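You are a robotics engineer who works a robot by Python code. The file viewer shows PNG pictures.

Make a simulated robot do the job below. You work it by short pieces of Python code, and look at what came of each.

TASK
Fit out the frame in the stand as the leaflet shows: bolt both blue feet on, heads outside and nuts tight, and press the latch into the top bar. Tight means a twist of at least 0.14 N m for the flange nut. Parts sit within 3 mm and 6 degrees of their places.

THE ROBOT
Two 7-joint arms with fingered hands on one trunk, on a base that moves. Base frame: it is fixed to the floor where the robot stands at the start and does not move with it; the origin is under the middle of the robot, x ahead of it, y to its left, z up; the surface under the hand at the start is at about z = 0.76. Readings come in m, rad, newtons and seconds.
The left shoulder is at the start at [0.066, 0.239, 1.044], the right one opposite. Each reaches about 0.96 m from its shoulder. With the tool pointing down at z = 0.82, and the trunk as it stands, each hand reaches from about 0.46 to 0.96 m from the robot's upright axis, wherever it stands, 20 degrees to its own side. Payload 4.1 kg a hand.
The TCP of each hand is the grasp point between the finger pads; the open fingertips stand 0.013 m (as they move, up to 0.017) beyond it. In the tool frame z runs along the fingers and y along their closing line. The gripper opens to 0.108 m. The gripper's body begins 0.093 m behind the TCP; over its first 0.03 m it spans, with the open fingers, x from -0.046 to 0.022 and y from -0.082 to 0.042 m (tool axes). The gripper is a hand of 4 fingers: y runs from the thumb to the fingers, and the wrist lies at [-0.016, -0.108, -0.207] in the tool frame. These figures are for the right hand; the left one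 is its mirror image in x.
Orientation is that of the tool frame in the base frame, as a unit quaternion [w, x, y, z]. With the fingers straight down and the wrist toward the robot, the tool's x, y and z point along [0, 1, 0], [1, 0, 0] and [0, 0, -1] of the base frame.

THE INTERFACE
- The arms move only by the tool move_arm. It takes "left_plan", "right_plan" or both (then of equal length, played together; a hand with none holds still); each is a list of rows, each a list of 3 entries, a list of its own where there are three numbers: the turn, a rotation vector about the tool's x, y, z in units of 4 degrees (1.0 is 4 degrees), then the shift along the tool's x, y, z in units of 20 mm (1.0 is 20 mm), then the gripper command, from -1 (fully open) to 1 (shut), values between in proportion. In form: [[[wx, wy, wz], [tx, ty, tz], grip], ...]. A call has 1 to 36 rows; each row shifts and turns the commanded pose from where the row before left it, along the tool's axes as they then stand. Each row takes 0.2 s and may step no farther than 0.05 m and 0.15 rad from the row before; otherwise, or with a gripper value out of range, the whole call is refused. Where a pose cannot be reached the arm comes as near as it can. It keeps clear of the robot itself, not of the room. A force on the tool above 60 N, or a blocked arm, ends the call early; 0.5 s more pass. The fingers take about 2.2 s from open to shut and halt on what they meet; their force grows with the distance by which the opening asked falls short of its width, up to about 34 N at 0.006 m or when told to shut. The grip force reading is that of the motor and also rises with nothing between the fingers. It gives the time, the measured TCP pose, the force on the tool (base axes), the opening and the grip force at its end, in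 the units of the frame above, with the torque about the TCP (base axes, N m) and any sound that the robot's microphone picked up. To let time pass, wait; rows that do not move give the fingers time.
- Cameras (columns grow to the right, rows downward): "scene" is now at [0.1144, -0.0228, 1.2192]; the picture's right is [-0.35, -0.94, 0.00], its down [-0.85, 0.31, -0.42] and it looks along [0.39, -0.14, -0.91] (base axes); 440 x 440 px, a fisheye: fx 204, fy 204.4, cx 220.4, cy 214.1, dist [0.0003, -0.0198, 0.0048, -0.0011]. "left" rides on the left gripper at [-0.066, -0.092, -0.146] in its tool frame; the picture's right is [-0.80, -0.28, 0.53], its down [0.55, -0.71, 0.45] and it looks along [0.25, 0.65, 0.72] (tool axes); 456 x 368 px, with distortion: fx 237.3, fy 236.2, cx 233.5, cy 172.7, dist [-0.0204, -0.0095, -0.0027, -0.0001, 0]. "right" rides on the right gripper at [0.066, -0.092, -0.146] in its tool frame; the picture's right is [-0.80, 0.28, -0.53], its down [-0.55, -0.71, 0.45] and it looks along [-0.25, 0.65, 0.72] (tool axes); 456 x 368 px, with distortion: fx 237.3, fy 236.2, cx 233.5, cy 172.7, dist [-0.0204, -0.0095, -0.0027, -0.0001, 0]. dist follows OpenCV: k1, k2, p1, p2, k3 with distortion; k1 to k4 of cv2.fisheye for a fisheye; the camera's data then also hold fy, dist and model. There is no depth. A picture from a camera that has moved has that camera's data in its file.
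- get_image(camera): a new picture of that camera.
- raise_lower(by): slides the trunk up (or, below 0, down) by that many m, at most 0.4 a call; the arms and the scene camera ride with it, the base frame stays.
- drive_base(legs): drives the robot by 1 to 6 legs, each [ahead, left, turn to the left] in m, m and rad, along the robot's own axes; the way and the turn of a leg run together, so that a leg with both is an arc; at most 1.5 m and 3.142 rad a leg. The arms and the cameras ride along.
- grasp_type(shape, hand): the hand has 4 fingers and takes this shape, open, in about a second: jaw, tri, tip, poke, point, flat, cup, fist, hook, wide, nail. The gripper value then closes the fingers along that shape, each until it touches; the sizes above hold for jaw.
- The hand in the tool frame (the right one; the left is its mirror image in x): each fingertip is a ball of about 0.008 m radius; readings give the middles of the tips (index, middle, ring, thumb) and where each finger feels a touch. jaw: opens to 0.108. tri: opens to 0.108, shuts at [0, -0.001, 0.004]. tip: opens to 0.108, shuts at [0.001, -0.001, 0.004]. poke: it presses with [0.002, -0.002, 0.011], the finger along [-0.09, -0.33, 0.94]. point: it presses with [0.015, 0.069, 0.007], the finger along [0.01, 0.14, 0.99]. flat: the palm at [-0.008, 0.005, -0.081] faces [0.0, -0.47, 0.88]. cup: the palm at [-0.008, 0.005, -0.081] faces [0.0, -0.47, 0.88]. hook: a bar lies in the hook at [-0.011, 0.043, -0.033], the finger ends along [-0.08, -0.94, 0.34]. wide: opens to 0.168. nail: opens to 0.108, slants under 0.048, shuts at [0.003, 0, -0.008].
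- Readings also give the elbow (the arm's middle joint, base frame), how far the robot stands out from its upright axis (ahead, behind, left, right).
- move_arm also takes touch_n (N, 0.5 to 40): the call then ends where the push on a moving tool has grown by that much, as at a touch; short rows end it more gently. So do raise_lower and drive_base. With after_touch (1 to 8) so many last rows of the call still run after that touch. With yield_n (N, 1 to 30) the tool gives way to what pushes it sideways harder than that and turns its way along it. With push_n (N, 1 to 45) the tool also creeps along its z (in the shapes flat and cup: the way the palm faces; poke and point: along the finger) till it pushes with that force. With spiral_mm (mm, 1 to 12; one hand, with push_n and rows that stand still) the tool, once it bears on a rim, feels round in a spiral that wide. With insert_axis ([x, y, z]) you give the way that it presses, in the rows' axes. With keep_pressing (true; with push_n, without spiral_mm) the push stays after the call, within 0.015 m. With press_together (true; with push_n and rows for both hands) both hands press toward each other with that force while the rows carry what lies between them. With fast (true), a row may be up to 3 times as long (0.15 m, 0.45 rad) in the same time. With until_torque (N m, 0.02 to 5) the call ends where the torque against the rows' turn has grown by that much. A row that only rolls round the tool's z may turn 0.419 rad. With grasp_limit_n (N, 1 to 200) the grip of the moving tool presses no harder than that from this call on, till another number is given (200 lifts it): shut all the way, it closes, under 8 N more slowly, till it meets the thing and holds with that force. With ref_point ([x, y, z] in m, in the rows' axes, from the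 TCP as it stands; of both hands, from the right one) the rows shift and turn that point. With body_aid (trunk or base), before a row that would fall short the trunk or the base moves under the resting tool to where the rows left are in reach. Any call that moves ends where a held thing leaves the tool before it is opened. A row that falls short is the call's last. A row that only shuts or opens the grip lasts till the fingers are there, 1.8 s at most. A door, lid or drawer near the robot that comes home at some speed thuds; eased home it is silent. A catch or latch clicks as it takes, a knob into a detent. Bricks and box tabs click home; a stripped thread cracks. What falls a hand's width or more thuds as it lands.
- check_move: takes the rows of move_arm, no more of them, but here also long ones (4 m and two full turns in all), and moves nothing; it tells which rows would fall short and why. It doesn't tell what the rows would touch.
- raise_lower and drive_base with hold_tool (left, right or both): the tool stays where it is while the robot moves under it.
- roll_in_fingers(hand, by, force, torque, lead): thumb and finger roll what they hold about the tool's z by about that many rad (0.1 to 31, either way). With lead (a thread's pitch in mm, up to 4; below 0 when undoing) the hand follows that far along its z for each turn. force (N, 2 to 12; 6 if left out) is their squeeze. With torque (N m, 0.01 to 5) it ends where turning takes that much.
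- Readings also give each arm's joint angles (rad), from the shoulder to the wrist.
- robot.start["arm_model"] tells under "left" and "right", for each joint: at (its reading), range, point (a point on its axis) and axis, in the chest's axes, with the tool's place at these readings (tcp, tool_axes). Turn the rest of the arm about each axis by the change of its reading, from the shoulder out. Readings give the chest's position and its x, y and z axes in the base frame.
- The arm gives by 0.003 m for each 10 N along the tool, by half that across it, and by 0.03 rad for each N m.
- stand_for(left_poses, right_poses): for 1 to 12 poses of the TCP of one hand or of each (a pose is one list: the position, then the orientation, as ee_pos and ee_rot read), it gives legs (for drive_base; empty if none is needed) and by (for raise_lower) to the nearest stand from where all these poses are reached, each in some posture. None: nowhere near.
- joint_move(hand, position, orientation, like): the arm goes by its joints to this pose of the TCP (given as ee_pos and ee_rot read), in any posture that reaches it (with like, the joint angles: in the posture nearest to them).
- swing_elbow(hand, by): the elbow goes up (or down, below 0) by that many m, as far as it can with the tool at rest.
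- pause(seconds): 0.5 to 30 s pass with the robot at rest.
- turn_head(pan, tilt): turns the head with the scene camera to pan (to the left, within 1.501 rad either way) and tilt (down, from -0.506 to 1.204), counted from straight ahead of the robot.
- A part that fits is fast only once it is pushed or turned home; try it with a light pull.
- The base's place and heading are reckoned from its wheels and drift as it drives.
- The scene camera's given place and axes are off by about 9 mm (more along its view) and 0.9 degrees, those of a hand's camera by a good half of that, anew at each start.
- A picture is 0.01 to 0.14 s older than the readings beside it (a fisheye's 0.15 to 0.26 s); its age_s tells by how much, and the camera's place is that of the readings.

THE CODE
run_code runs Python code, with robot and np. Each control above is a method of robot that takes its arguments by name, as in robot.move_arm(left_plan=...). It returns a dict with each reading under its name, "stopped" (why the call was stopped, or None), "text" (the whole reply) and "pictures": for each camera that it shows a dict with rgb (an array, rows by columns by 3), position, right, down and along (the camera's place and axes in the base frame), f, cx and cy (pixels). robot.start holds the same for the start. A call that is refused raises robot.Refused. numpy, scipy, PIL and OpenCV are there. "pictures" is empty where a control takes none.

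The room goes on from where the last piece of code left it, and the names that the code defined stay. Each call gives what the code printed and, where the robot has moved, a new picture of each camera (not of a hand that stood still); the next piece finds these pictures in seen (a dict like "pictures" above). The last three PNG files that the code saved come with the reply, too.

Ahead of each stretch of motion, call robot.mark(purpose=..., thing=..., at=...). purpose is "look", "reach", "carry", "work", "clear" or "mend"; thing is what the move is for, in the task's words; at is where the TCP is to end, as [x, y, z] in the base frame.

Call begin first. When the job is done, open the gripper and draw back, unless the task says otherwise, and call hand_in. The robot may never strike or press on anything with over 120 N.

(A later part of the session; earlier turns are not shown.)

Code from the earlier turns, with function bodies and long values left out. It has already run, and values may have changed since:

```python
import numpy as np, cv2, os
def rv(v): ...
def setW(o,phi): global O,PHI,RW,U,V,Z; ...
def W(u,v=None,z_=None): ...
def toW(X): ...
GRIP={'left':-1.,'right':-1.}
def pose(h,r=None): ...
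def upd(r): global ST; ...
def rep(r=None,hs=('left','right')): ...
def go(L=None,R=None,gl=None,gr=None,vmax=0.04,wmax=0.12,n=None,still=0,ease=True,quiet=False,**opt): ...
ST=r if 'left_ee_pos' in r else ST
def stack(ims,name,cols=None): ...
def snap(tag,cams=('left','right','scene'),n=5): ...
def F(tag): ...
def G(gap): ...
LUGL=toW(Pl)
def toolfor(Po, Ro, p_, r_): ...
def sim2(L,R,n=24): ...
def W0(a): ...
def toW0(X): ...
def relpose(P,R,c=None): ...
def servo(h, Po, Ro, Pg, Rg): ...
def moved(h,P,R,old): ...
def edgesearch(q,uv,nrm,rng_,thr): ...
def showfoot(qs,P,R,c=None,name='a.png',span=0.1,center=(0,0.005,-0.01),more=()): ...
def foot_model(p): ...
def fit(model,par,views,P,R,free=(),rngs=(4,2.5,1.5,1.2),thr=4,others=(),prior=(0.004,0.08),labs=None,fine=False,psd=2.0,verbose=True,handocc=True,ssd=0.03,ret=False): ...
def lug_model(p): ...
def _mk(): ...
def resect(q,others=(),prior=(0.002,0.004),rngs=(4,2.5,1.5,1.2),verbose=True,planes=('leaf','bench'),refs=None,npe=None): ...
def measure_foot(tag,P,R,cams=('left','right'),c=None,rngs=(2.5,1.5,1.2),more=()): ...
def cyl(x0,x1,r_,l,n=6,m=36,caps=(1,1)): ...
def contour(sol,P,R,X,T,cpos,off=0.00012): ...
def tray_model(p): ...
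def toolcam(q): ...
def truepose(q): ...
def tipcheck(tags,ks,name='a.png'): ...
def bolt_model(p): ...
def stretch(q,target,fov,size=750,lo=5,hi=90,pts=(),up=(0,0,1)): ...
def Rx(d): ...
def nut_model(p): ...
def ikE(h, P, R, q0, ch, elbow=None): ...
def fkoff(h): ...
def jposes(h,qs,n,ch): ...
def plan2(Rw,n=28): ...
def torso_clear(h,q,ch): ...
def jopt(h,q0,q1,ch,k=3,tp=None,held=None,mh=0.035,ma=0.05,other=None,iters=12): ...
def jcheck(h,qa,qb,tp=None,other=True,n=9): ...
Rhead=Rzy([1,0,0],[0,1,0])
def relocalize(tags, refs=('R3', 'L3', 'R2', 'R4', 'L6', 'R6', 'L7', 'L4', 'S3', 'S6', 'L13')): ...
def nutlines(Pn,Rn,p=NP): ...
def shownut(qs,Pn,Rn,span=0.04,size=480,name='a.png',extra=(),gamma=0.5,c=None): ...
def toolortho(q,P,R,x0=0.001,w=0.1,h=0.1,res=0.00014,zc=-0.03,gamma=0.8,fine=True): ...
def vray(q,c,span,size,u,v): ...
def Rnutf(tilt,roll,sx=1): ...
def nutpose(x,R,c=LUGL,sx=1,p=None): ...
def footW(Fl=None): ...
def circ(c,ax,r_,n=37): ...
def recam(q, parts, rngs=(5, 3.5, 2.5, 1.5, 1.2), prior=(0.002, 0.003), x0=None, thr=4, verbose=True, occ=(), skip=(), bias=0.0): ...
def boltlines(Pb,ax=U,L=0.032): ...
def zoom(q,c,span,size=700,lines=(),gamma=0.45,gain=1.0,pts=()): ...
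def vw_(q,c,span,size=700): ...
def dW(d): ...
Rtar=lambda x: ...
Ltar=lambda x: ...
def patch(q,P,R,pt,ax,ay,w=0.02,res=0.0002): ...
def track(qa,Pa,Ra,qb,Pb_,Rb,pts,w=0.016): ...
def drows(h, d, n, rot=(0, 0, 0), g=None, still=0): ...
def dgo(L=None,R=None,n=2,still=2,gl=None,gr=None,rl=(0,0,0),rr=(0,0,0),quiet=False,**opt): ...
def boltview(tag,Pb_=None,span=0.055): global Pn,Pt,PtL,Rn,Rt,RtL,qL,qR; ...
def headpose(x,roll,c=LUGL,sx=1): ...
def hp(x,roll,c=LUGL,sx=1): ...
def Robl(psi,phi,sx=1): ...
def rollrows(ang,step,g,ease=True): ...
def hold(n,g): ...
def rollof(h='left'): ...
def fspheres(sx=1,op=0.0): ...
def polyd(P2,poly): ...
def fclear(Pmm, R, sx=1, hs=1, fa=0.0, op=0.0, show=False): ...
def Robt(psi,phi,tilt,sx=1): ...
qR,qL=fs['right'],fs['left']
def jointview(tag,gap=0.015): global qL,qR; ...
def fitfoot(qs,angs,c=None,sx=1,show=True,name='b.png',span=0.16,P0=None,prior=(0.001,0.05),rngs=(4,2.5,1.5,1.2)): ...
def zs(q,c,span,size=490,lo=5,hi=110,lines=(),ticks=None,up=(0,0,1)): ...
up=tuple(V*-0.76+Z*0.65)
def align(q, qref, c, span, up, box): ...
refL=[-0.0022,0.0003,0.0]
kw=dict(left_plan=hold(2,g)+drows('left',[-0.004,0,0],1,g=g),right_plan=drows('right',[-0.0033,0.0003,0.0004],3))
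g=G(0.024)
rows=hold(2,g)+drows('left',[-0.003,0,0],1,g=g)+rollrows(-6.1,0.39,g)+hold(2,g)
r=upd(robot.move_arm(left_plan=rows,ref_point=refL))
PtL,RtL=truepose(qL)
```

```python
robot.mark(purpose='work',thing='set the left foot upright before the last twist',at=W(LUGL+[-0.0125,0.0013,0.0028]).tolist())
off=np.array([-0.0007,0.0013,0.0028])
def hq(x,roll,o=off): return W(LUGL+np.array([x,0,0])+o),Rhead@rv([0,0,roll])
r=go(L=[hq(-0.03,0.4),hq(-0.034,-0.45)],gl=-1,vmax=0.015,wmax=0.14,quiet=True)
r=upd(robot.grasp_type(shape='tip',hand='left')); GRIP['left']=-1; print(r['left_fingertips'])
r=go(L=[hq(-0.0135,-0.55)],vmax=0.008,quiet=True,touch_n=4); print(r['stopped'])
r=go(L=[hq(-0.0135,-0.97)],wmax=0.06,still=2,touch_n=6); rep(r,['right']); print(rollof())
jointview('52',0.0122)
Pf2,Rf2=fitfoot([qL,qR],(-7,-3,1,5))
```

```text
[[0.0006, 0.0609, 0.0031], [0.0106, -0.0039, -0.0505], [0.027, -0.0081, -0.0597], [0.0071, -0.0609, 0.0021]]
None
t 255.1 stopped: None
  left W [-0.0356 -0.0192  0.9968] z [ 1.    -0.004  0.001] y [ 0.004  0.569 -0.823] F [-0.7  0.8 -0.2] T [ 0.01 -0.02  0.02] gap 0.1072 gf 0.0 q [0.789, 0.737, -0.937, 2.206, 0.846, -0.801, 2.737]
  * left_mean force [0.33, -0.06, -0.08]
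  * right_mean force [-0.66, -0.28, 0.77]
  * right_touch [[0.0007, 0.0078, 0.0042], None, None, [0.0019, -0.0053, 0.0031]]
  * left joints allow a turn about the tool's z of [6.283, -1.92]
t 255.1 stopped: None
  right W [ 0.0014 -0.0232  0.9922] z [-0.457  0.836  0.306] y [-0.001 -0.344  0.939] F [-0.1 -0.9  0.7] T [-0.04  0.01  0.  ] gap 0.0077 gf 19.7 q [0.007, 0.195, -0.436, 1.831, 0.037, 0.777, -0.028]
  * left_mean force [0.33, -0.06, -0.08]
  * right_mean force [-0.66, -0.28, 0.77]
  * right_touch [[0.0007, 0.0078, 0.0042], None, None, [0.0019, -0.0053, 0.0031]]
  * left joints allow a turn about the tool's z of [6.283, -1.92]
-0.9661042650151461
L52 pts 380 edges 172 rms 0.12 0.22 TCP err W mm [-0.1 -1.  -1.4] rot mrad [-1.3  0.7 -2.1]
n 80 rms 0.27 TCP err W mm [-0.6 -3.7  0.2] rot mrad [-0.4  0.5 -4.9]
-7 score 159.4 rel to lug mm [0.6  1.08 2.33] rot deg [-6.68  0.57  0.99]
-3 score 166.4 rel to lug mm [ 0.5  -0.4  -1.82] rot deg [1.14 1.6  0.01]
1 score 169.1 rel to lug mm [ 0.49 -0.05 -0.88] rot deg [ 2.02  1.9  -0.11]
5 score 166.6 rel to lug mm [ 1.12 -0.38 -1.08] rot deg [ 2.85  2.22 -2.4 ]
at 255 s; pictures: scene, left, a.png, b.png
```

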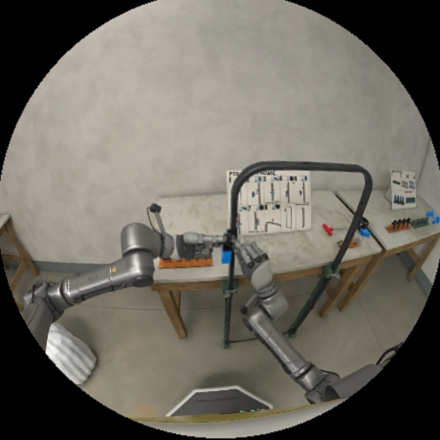

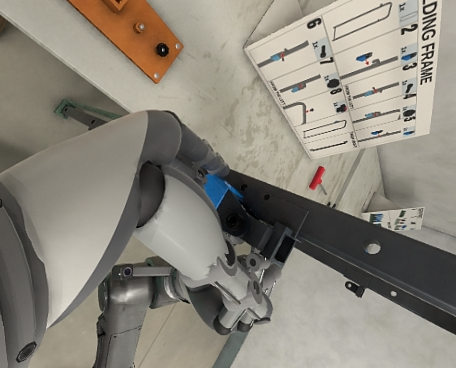

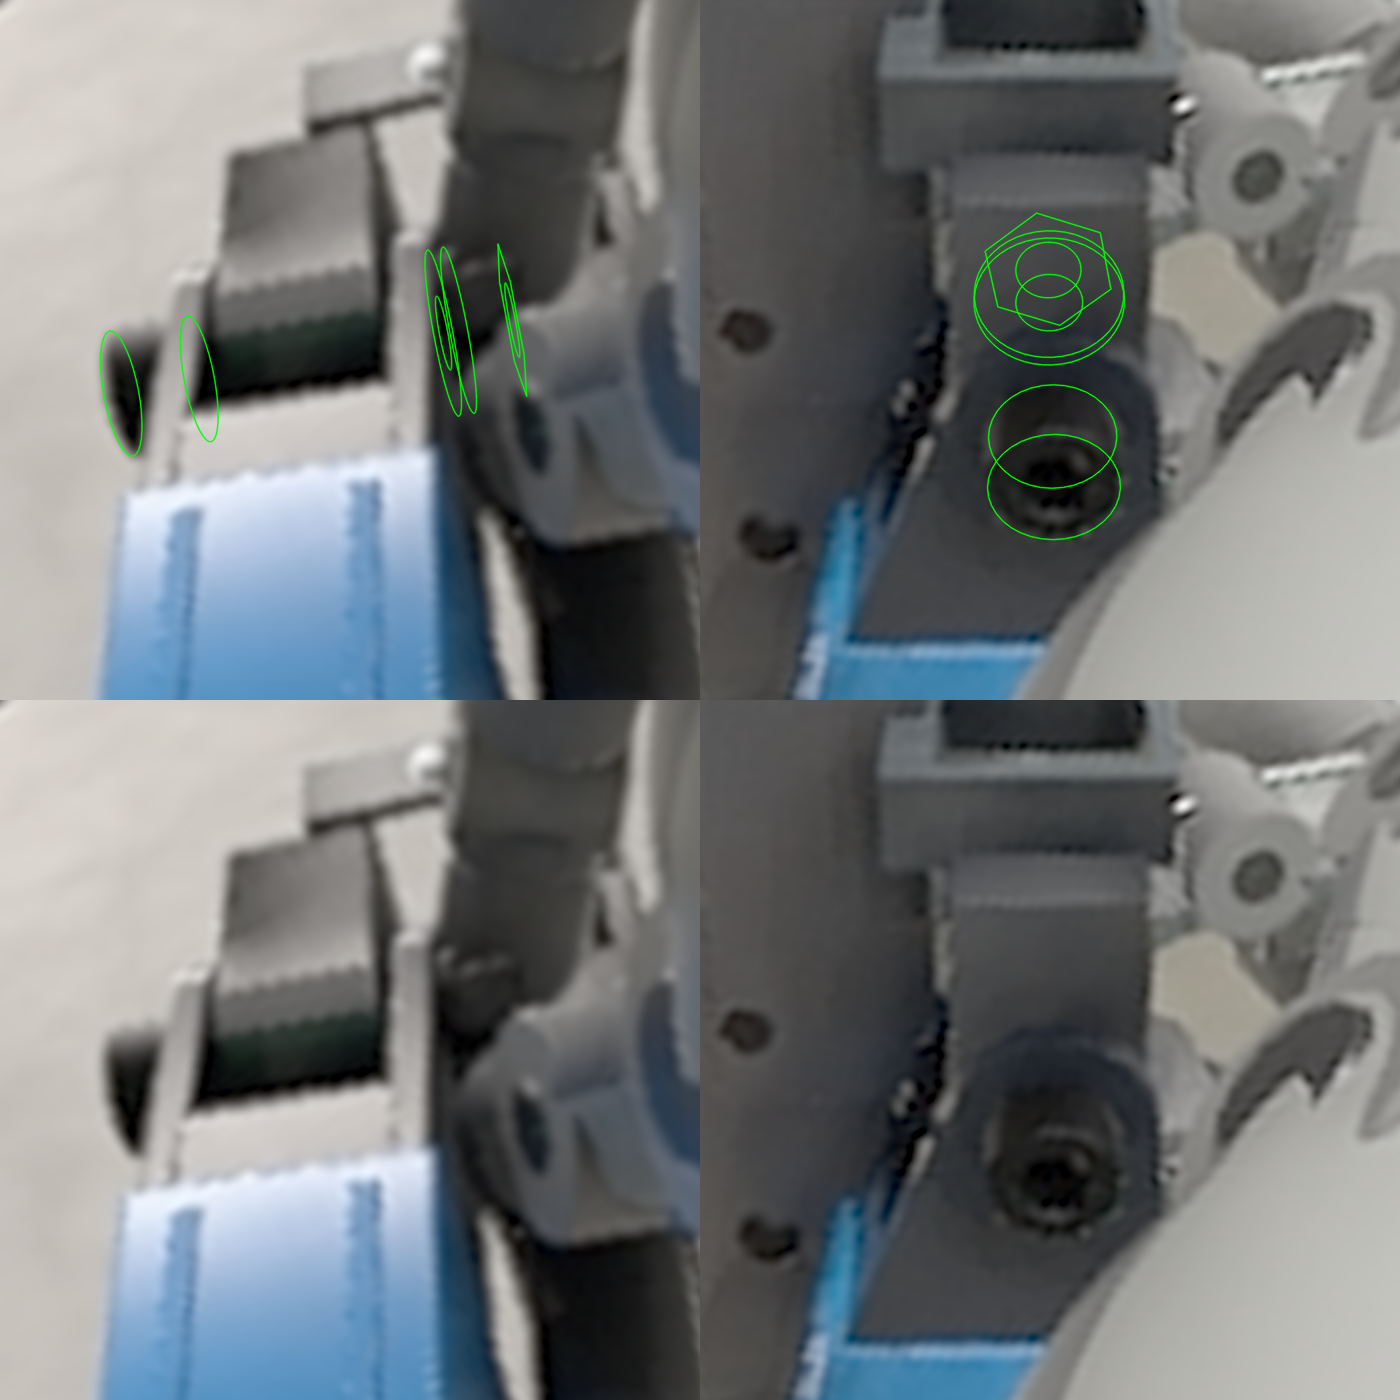

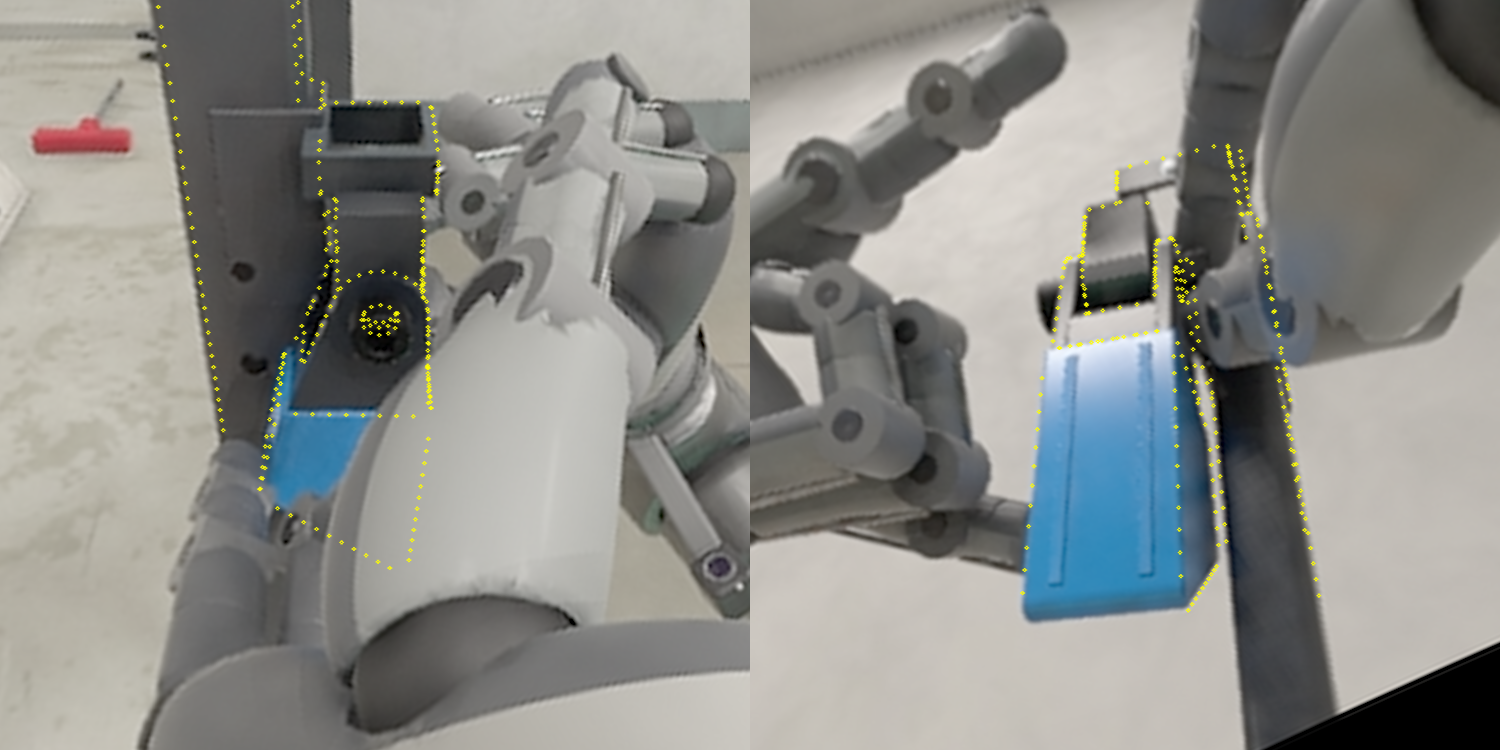

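```python
refT=np.array([-0.001,0.0015,0.0])
def ht(x,roll,o=(0,0.001,0.0019),c=LUGL):
    R=Rhead@rv([0,0,roll]); return W(c+np.array([x,0,0])+o)-R@refT,R
r=upd(robot.move_arm(left_plan=rollrows(-0.095,0.05,-1.0,ease=False)+hold(1,-1.0)))
robot.mark(purpose='work',thing='tighten the left bolt and flange nut',at=ht(-0.023,-1.0)[0].tolist())
r=go(L=[(pose('left')[0]-0.013*U,Rhead@rv([0,0,-1.0])),ht(-0.028,-1.0)],n=3,quiet=True)
r=upd(robot.move_arm(left_plan=hold(1,G(0.019)))); GRIP['left']=G(0.019); print(r['left_fingertips'])
r=dgo(L=[0.0075,0,0],n=5,still=0,touch_n=2.5)
jointview('53',0.0122); PtL,RtL=truepose(qL); print('left pinch',((toW(PtL+RtL@refT)-LUGL)*1000).round(2))
Pf2,Rf2=fitfoot([qL,qR],(-7,-3,1))
```

```text
[[-0.0014, 0.0121, 0.0035], [0.0104, -0.0044, -0.0532], [0.0267, -0.0079, -0.0614], [0.0, -0.0142, 0.0016]]
t 260.9 stopped: stopped in row 4 (left hand): the force on the tool changed by as much as was asked; the commanded pose now lies on the row's line, as far along as the tool got
  left W [-0.048  -0.0236  0.9974] z [ 1.    -0.008  0.004] y [ 0.008  0.539 -0.842] F [-2.3  0.5  1. ] T [ 0.03 -0.    0.06] gap 0.0206 gf 0.0 q [0.784, 0.775, -0.92, 2.225, 0.916, -0.799, 2.723]
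  * left_touch [[-0.0032, 0.0176, 0.0126], None, None, None]
  * right_touch [[0.0032, 0.007, 0.0038], None, None, [0.0037, -0.0055, 0.0041]]
  * left joints allow a turn about the tool's z of [6.283, -1.92]
  * stopped in row 4 (left hand) the force on the tool changed by as much as was asked; the commanded pose now lies on the row's line, as far along as the tool got
L53 pts 383 edges 151 rms 0.15 0.24 TCP err W mm [-0.7  0.2 -1.1] rot mrad [-3.1  0.6 -4.2]
n 77 rms 0.19 TCP err W mm [ 3.2 -1.2  4. ] rot mrad [ 4.7  7.7 -1.4]
left pinch [-26.93   0.79   0.67]
-7 score 98.6 rel to lug mm [-0.28  0.3  -2.19] rot deg [-7.85 -1.33  1.65]
-3 score 99.2 rel to lug mm [ 0.42  0.17 -2.36] rot deg [-8.15 -2.6   0.8 ]
1 score 65.1 rel to lug mm [ 0.68  0.44 -2.79] rot deg [-1.26 -0.62  1.94]
at 261 s; pictures: scene, right, left, a.png, b.png
```

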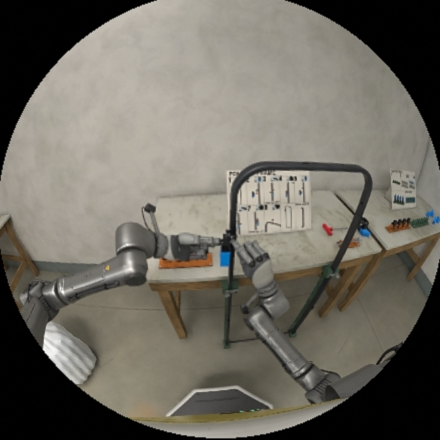

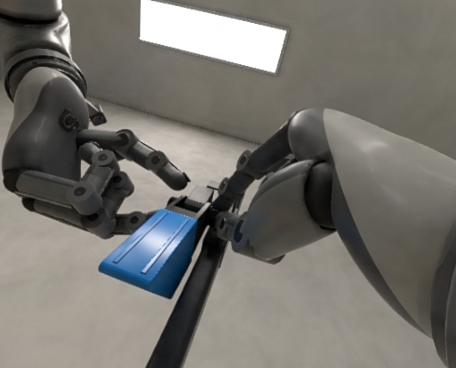

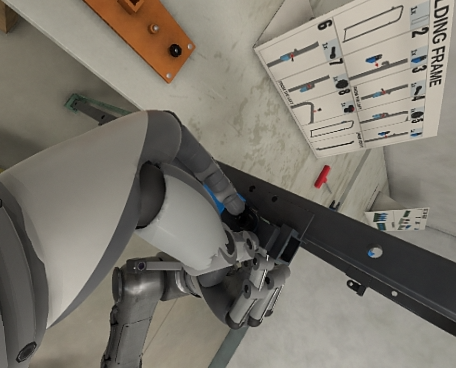

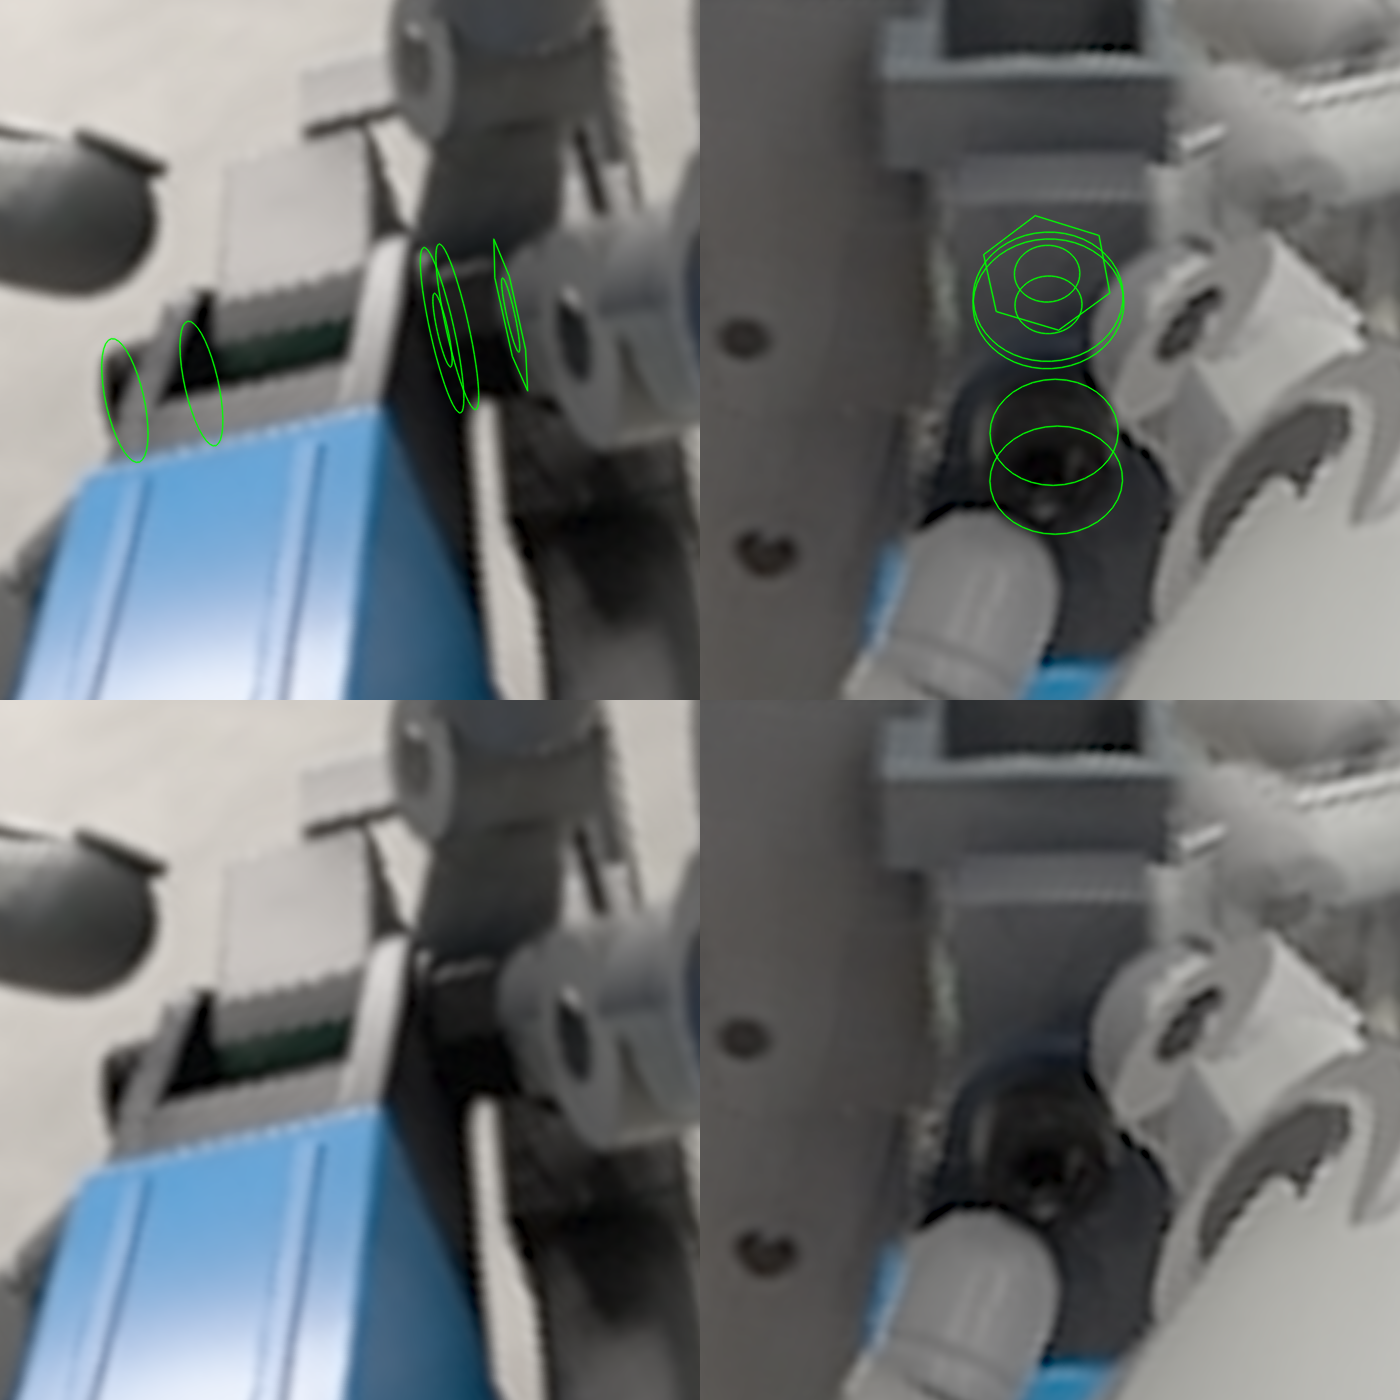

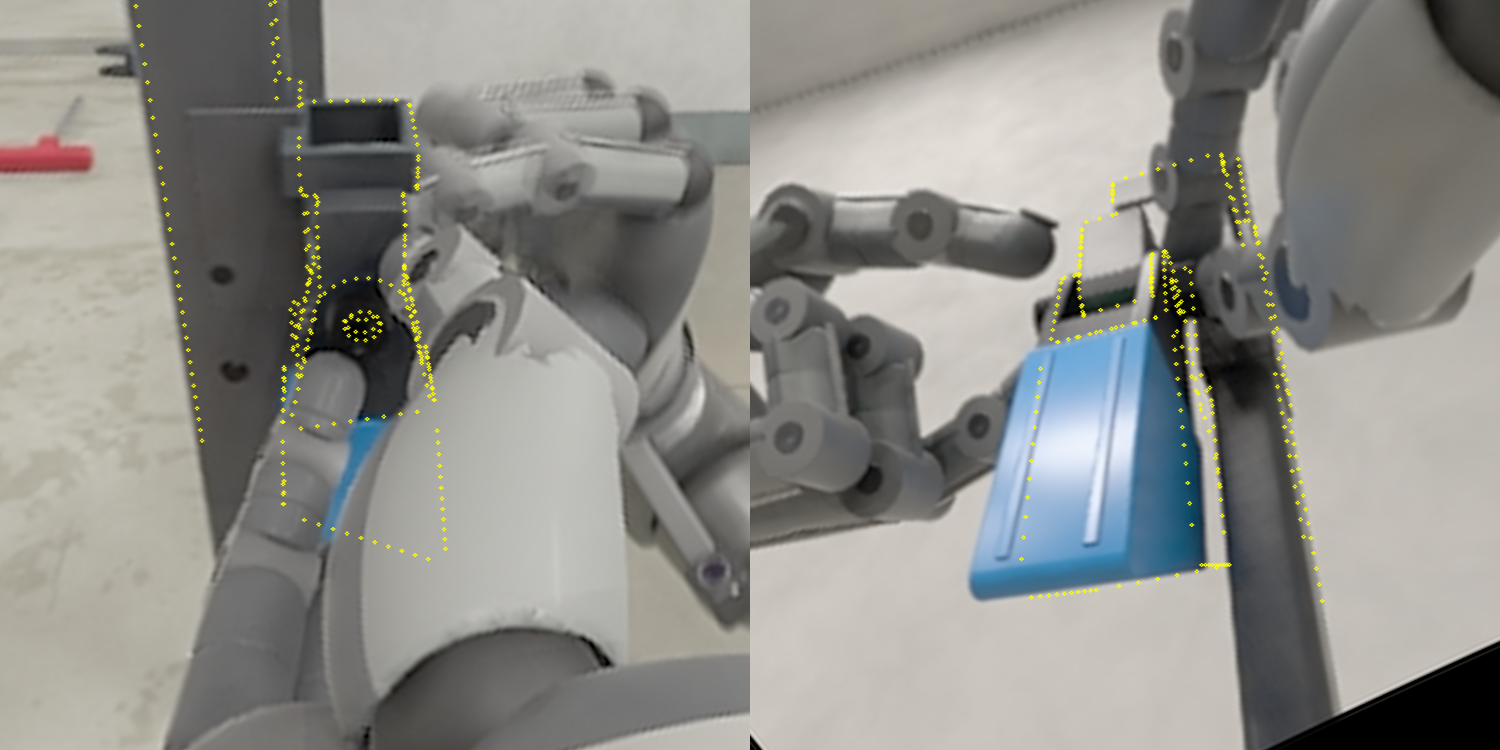

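```python
rep(ST); print(ST['right_fingertips'],ST['chest position'])
q53=snap('53b',('right',),n=20)['right']; q53['e']=qR['e'].copy()
stack([zs(q,W(LUGL+[0,0,-0.005]),0.07,size=740,up=up,hi=170) for q in (F('R52'),q53)],'a.png')
```

```text
t 260.9 stopped: stopped in row 4 (left hand): the force on the tool changed by as much as was asked; the commanded pose now lies on the row's line, as far along as the tool got
  left W [-0.048  -0.0236  0.9974] z [ 1.    -0.008  0.004] y [ 0.008  0.539 -0.842] F [-2.3  0.5  1. ] T [ 0.03 -0.    0.06] gap 0.0206 gf 0.0 q [0.784, 0.775, -0.92, 2.225, 0.916, -0.799, 2.723]
  right W [ 0.0032 -0.0235  0.9922] z [-0.457  0.836  0.306] y [-0.001 -0.344  0.939] F [ 6.7 -0.3  2. ] T [ 0.    0.01 -0.04] gap 0.0092 gf 17.1 q [0.005, 0.197, -0.435, 1.831, 0.037, 0.777, -0.026]
  * left_touch [[-0.0032, 0.0176, 0.0126], None, None, None]
  * right_touch [[0.0032, 0.007, 0.0038], None, None, [0.0037, -0.0055, 0.0041]]
  * left joints allow a turn about the tool's z of [6.283, -1.92]
  * stopped in row 4 (left hand) the force on the tool changed by as much as was asked; the commanded pose now lies on the row's line, as far along as the tool got
[[0.0031, 0.0104, 0.0036], [-0.0094, -0.0018, -0.0641], [-0.0275, -0.0042, -0.0711], [0.0011, -0.0101, 0.0022]] [0.395, 0.2303, 1.1709]
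at 261 s; pictures: a.png
```

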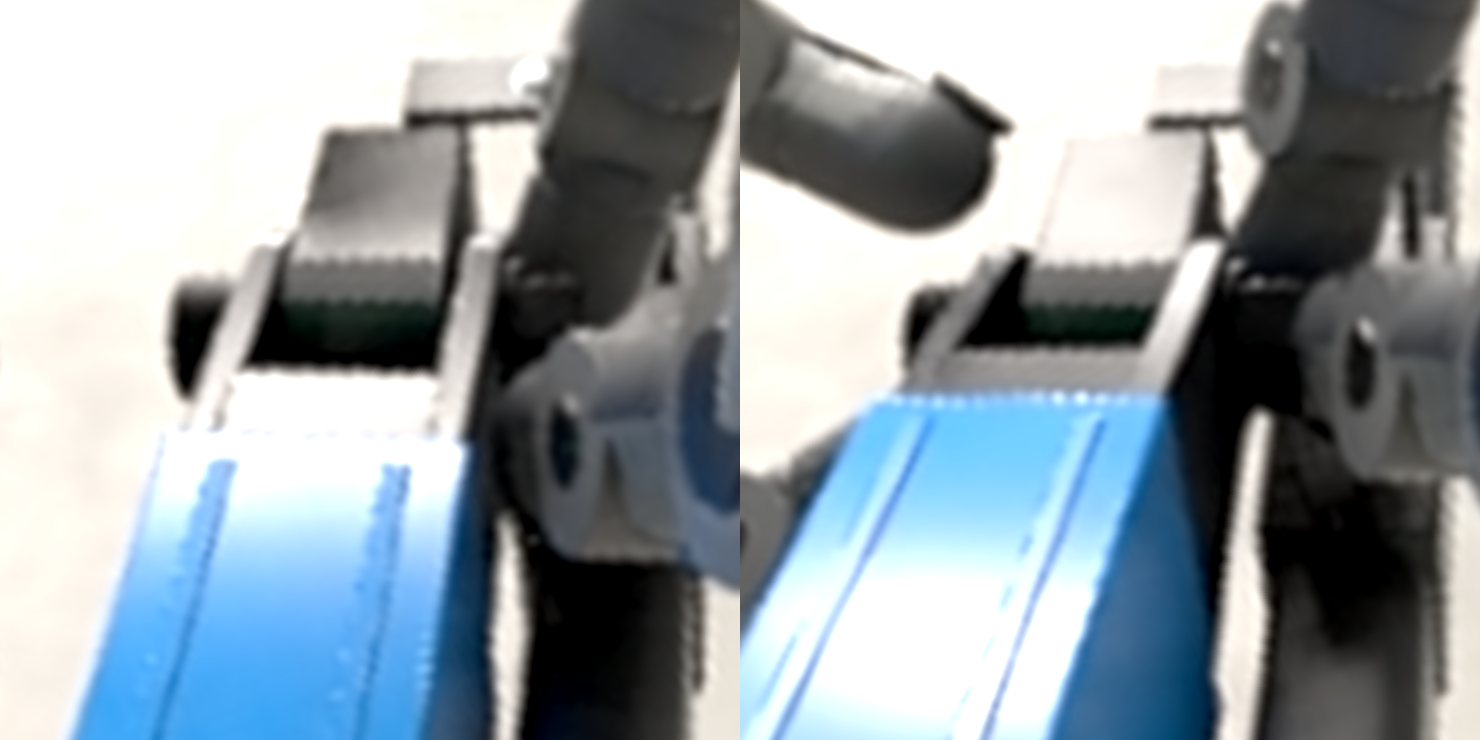

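```python
refL=np.array([-0.0022,0.0003,0.0])
def hn(x,roll,o=(0,0.0008,0.002),c=LUGL):
    R=Rhead@rv([0,0,roll]); return W(c+np.array([x,0,0])+o)-R@refL,R
robot.mark(purpose='mend',thing='regrip the left bolt head and the flange nut',at=hn(-0.0115,-1.0)[0].tolist())
gr=G(0.0165)
r=upd(robot.move_arm(left_plan=drows('left',[-0.008,0,0],2,g=G(0.04)),right_plan=hold(2,gr))); GRIP['left']=G(0.04); GRIP['right']=gr
r=upd(robot.grasp_type(shape='nail',hand='left')); GRIP['left']=-1
r=go(L=[hn(-0.02,-1.0)],gl=G(0.018),vmax=0.005,quiet=True)
r=dgo(L=[0.011,0,0],n=5,still=0,touch_n=3); rep(r,['right']); print(r['right_fingertips'])
jointview('54',0.0135); PtL,RtL=truepose(qL); print('left pinch',((toW(PtL+RtL@refL)-LUGL)*1000).round(2))
```

```text
t 266.3 stopped: stopped in row 5 (left hand): the force on the tool changed by as much as was asked; the commanded pose now lies on the row's line, as far along as the tool got
  left W [-0.0352 -0.0238  0.9947] z [ 1.    -0.009 -0.002] y [ 0.004  0.538 -0.843] F [-2.8  0.3  0.5] T [0.02 0.01 0.  ] gap 0.0185 gf 0.0 q [0.792, 0.735, -0.927, 2.21, 0.892, -0.826, 2.735]
  * left_touch [[-0.0058, 0.0136, 0.001], None, None, None]
  * right_touch [None, None, None, [-0.0074, -0.0199, 0.0127]]
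  * left joints allow a turn about the tool's z of [6.283, -1.92]
  * stopped in row 5 (left hand) the force on the tool changed by as much as was asked; the commanded pose now lies on the row's line, as far along as the tool got
t 266.3 stopped: stopped in row 5 (left hand): the force on the tool changed by as much as was asked; the commanded pose now lies on the row's line, as far along as the tool got
  right W [ 0.0013 -0.0265  0.9935] z [-0.455  0.837  0.304] y [-0.003 -0.343  0.939] F [-0.1 -3.7  0.7] T [-0.06 -0.04 -0.03] gap 0.0158 gf 0.1 q [0.002, 0.195, -0.438, 1.836, 0.035, 0.775, -0.028]
  * left_touch [[-0.0058, 0.0136, 0.001], None, None, None]
  * right_touch [None, None, None, [-0.0074, -0.0199, 0.0127]]
  * left joints allow a turn about the tool's z of [6.283, -1.92]
  * stopped in row 5 (left hand) the force on the tool changed by as much as was asked; the commanded pose now lies on the row's line, as far along as the tool got
[[-0.0004, 0.0163, 0.0036], [-0.0103, -0.0035, -0.0505], [-0.0267, -0.0078, -0.0598], [-0.0013, -0.0176, 0.0037]]
L54 pts 375 edges 143 rms 0.14 0.2 TCP err W mm [ 0.5 -0.5  1. ] rot mrad [-0.5  4.8 -2.7]
n 82 rms 0.29 TCP err W mm [ 0.3 -1.4  1.3] rot mrad [ 0.8  2.3 -2.2]
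left pinch [-12.87   0.41   1.68]
at 266 s; pictures: scene, right, left, a.png
```

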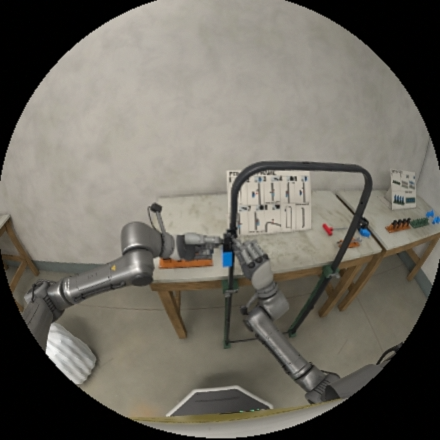

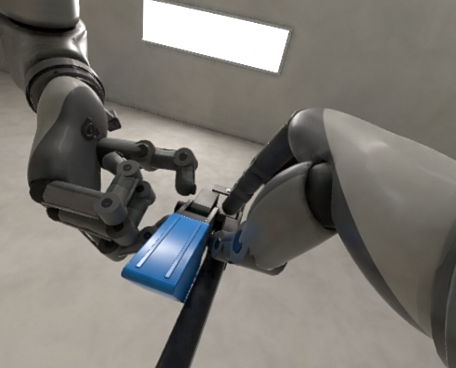

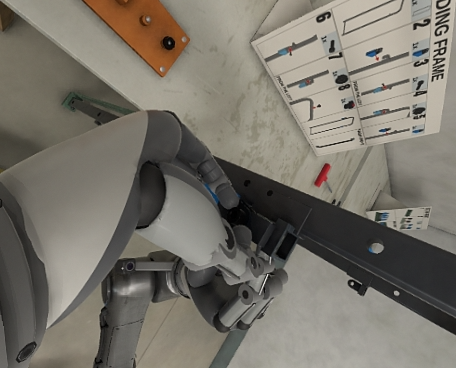

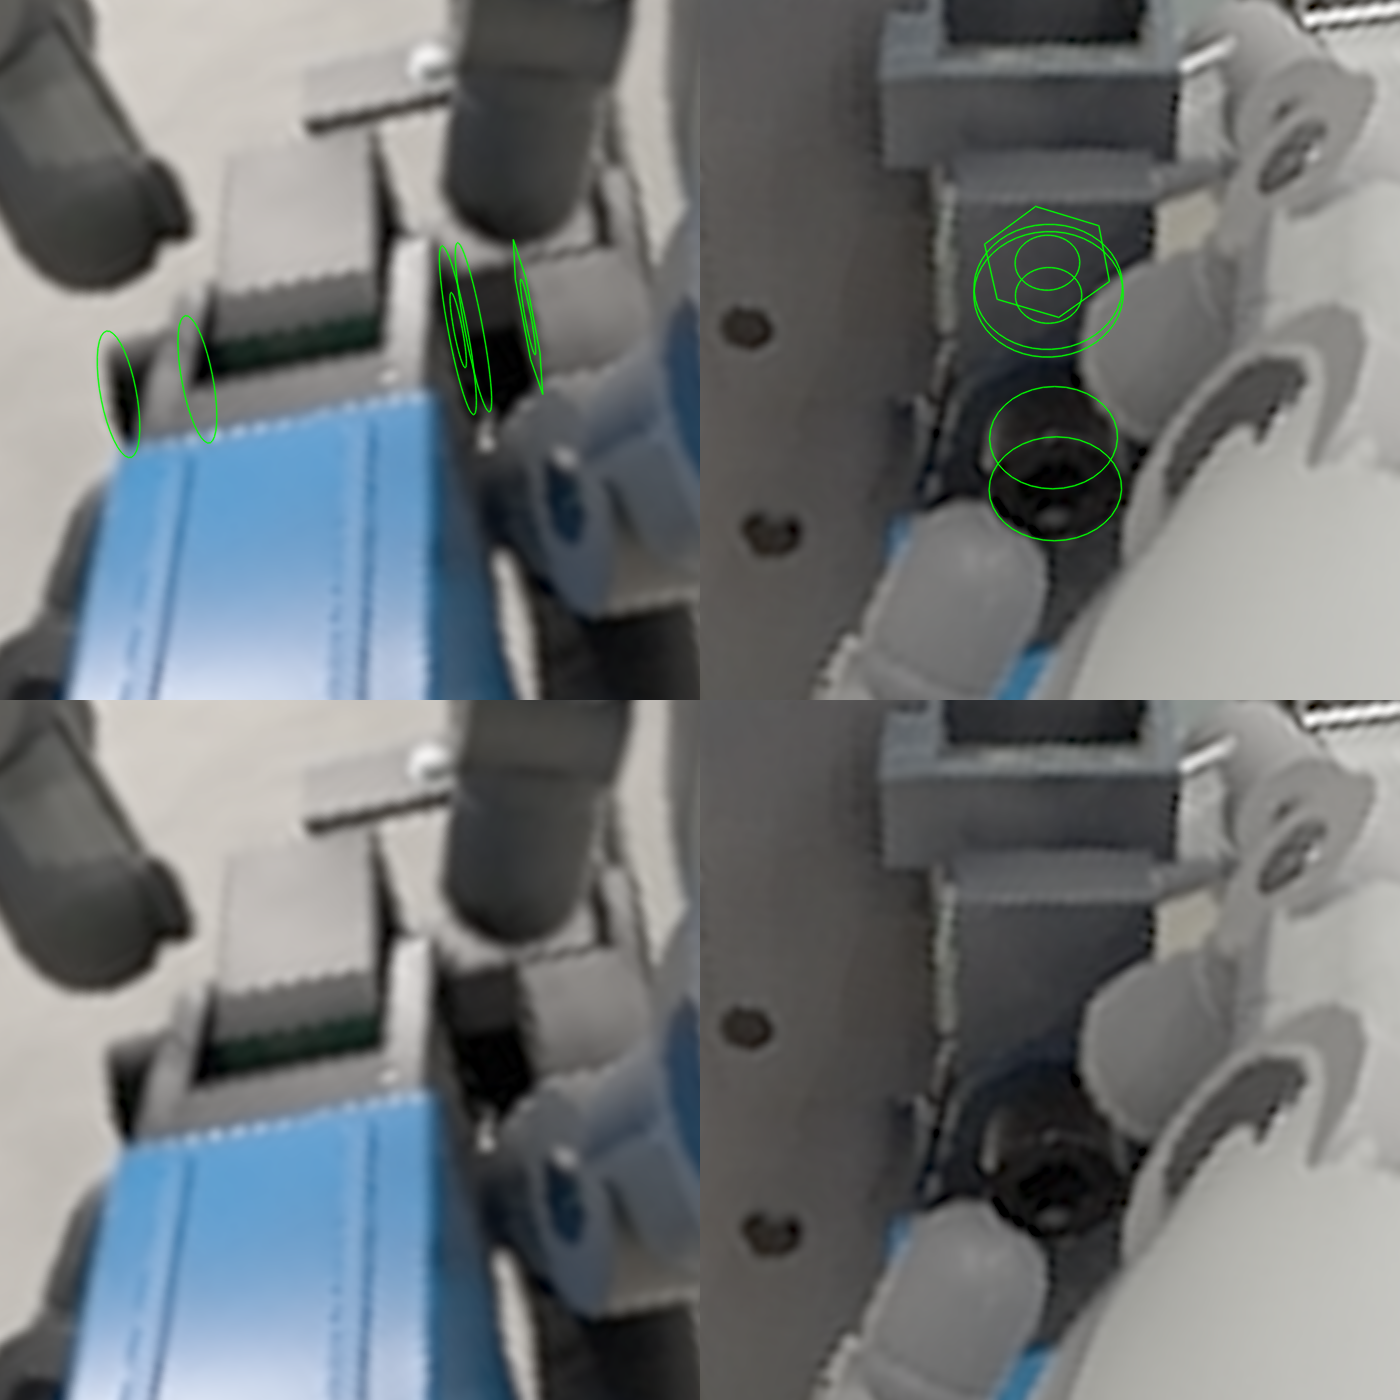

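```python
robot.mark(purpose='work',thing='tighten the left bolt and flange nut',at=pose('left')[0].tolist())
r=upd(robot.move_arm(left_plan=drows('left',[0.0008,0,-0.0005],1,g=1.0)+hold(3,1.0),right_plan=drows('right',[-0.0006,0,0],1,g=1.0)+hold(3,1.0),grasp_limit_n=15)); GRIP['left']=GRIP['right']=1.0; rep(r); print(r['left_fingertips'],r['right_fingertips'])
a0=rollof()
r=upd(robot.move_arm(left_plan=hold(1,1.0)+rollrows(3.6,0.13,1.0)+hold(2,1.0),until_torque=0.05,grasp_limit_n=22,ref_point=refL.tolist())); rep(r); print(r['left_fingertips'],r['right_fingertips'],a0,rollof())
jointview('55',0.0135)
```

```text
t 268.2 stopped: None
  left W [-0.0349 -0.0228  0.9952] z [ 1.    -0.009 -0.004] y [ 0.002  0.54  -0.842] F [-4.1  1.1  0.5] T [ 0.02 -0.    0.01] gap 0.0084 gf 14.9 q [0.791, 0.733, -0.929, 2.211, 0.887, -0.826, 2.737]
  right W [-0.0006 -0.0247  0.9925] z [-0.455  0.837  0.304] y [-0.003 -0.343  0.939] F [1.  0.  1.2] T [0.03 0.02 0.04] gap 0.0088 gf 7.2 q [0.003, 0.195, -0.436, 1.834, 0.035, 0.775, -0.028]
  * left_mean force [-3.72, 0.38, 0.08]
  * left_touch [[-0.0013, 0.0072, -0.0031], None, None, [-0.001, -0.0062, -0.0058]]
  * right_mean force [1.36, -0.2, 1.05]
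  * right_touch [[0.0009, 0.0071, 0.0041], None, None, [0.0015, -0.0056, 0.0037]]
  * left joints allow a turn about the tool's z of [6.283, -1.92]
  * right joints allow a turn about the tool's z of [0.873, -2.094]
[[-0.0041, 0.0118, -0.0084], [0.009, -0.0033, -0.0625], [0.0269, -0.0059, -0.0695], [-0.0017, -0.0116, -0.0095]] [[0.0009, 0.0116, 0.0039], [-0.0093, -0.0025, -0.0619], [-0.0276, -0.006, -0.0695], [0.0, -0.0113, 0.0031]]
t 274.5 stopped: stopped in row 28 (left hand): the torque grew by the amount asked; the commanded pose is now the measured one
  left W [-0.0362 -0.0181  0.9977] z [ 1.    -0.012 -0.002] y [-0.007 -0.673  0.739] F [-0.3 -0.8 -1.5] T [-0.02 -0.01 -0.03] gap 0.0058 gf 22.6 q [0.712, 0.255, -0.63, 1.098, -0.489, 1.496, 0.653]
  right W [ 0.0063 -0.0255  0.9918] z [-0.453  0.836  0.309] y [ 0.004 -0.345  0.939] F [4.3 0.3 1.7] T [-0.01  0.03  0.02] gap 0.0058 gf 15.1 q [0.0, 0.197, -0.431, 1.836, 0.04, 0.782, -0.024]
  * left_touch [[-0.0028, 0.0069, 0.0003], None, None, [-0.0021, -0.006, -0.0022]]
  * left joints allow a turn about the tool's z of [6.283, -5.236]
  * stopped in row 28 (left hand) the torque grew by the amount asked; the commanded pose is now the measured one
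[[-0.0025, 0.0095, -0.0082], [0.009, -0.0027, -0.0645], [0.0274, -0.0048, -0.0712], [-0.0022, -0.0108, -0.0093]] [[0.0033, 0.0046, 0.0034], [-0.0094, -0.0021, -0.0637], [-0.0266, -0.0044, -0.0707], [0.0018, -0.003, 0.0013]] -1.0005734857988442 2.309584050010206
L55 pts 0 edges 25 rms None 0.27 TCP err W mm [ 3.  -0.7  0.2] rot mrad [-1.8 -0.7 -0.2]
n 91 rms 0.22 TCP err W mm [ 1.3 -1.7  1.4] rot mrad [-0.2  2.7  1.5]
at 275 s; pictures: scene, right, left, a.png
```

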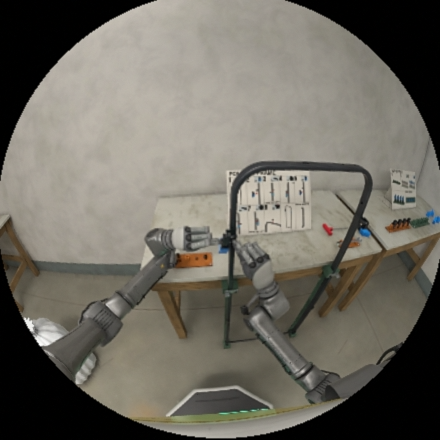

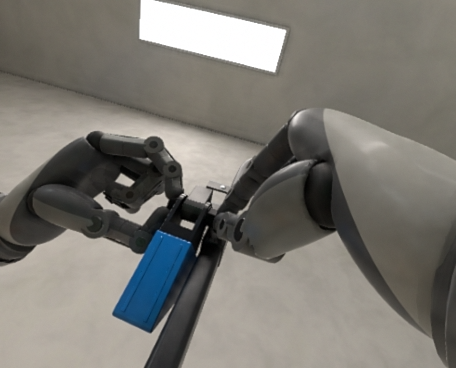

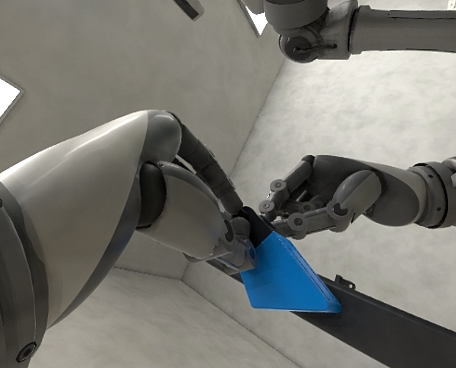

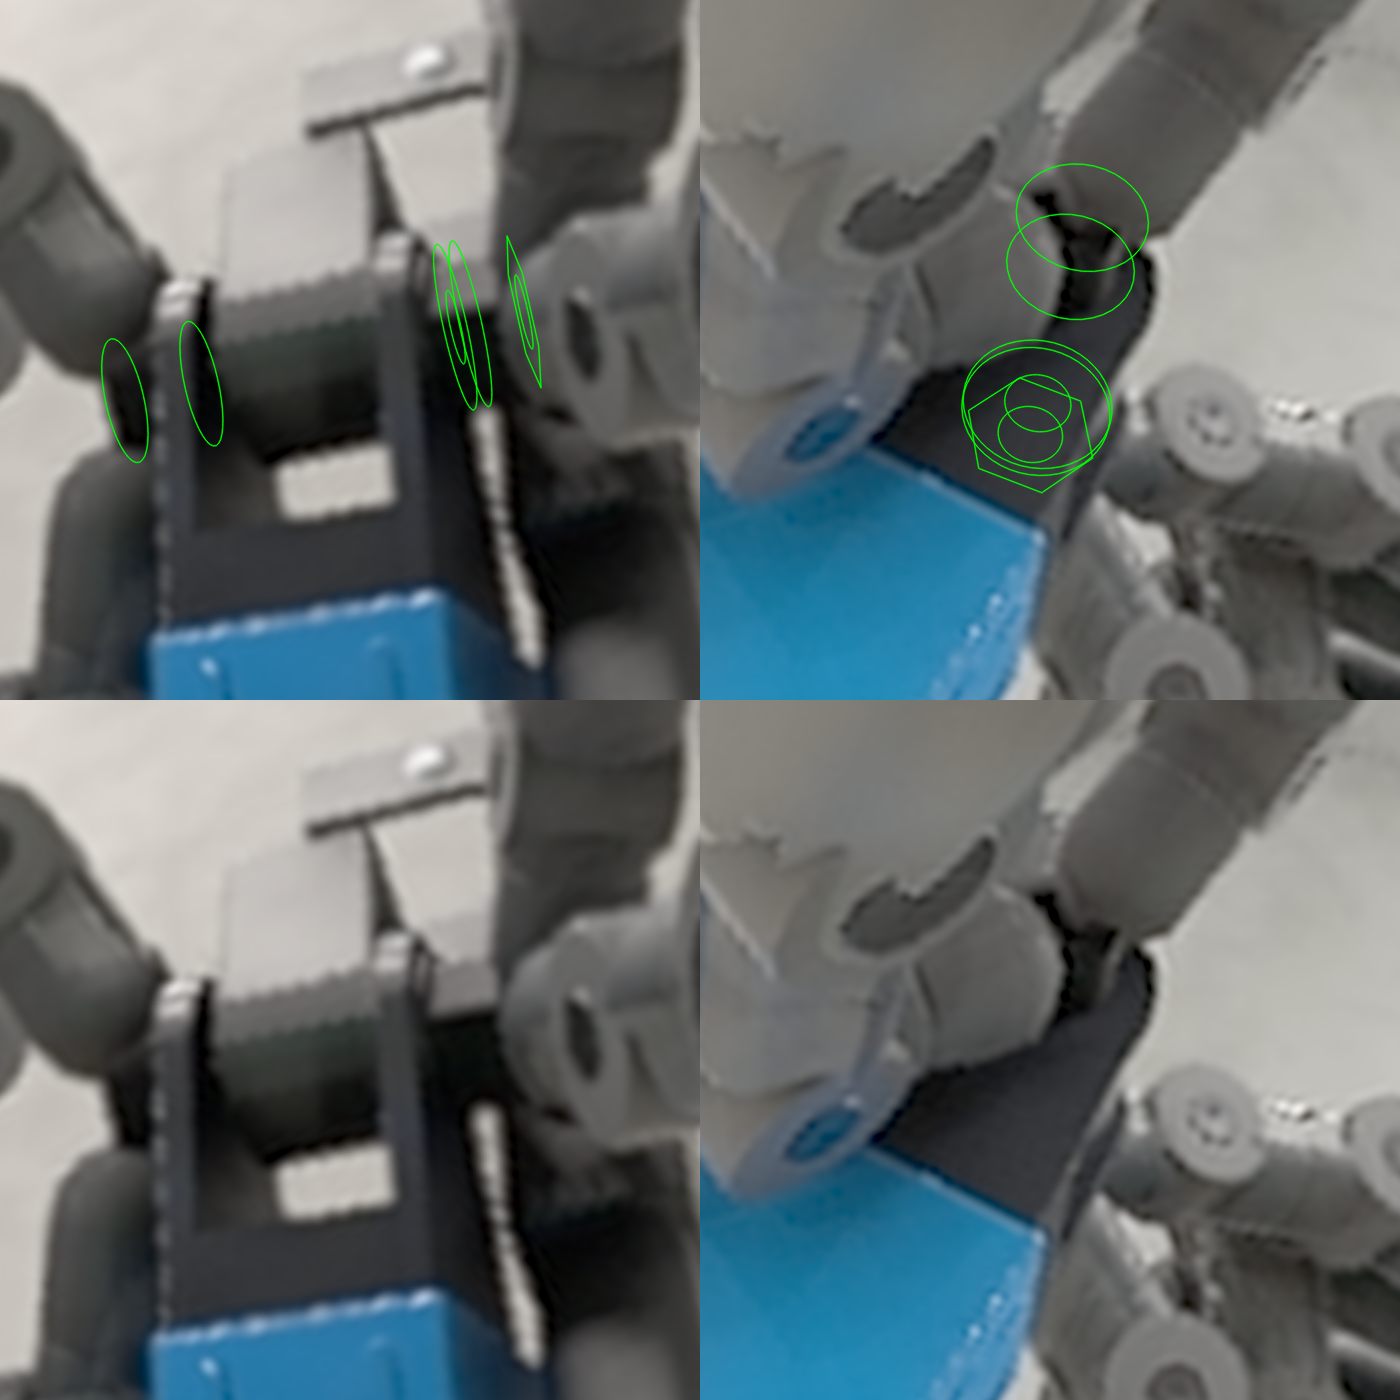

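```python
q55=F('R55'); a0=rollof()
r=upd(robot.move_arm(left_plan=rollrows(0.9,0.06,1.0)+hold(2,1.0),until_torque=0.1,ref_point=refL.tolist())); rep(r); print(r['left_fingertips'],r['right_fingertips'],a0,rollof())
q56=snap('56',('right',),n=12)['right']; q56['e']=q55['e'].copy()
stack([zs(q,W(LUGL+[0,0,-0.005]),0.07,size=740,up=up,hi=170) for q in (q55,q56)],'a.png')
```

```text
t 279.6 stopped: None
  left W [-0.0369 -0.0207  1.0006] z [ 1.    -0.007  0.003] y [-0.007 -0.998 -0.065] F [-2.8 -2.5  1.7] T [-0.    0.05  0.  ] gap 0.0055 gf 22.1 q [0.857, 0.354, -0.649, 1.122, -0.829, 1.637, 0.016]
  right W [ 0.0059 -0.025   0.9922] z [-0.451  0.838  0.307] y [ 0.003 -0.342  0.94 ] F [4.5 2.1 2.8] T [ 0.04  0.02 -0.01] gap 0.0068 gf 15.2 q [0.002, 0.197, -0.431, 1.836, 0.04, 0.78, -0.024]
  * left_mean force [-1.71, -2.29, 2.23]
  * left_touch [[-0.0049, 0.0074, -0.0002], None, None, [-0.0038, -0.0055, -0.0021]]
  * right_mean force [4.24, 2.97, 2.56]
  * left joints allow a turn about the tool's z of [5.585, -6.109]
[[-0.0038, 0.011, -0.0069], [0.009, -0.0027, -0.0645], [0.0268, -0.0039, -0.0713], [-0.002, -0.0095, -0.0086]] [[0.0028, 0.006, 0.0019], [-0.0082, -0.0029, -0.0623], [-0.0266, -0.0052, -0.0706], [0.0018, -0.003, 0.0013]] 2.309584050010206 -3.0765811106653715
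at 280 s; pictures: scene, left, a.png
```

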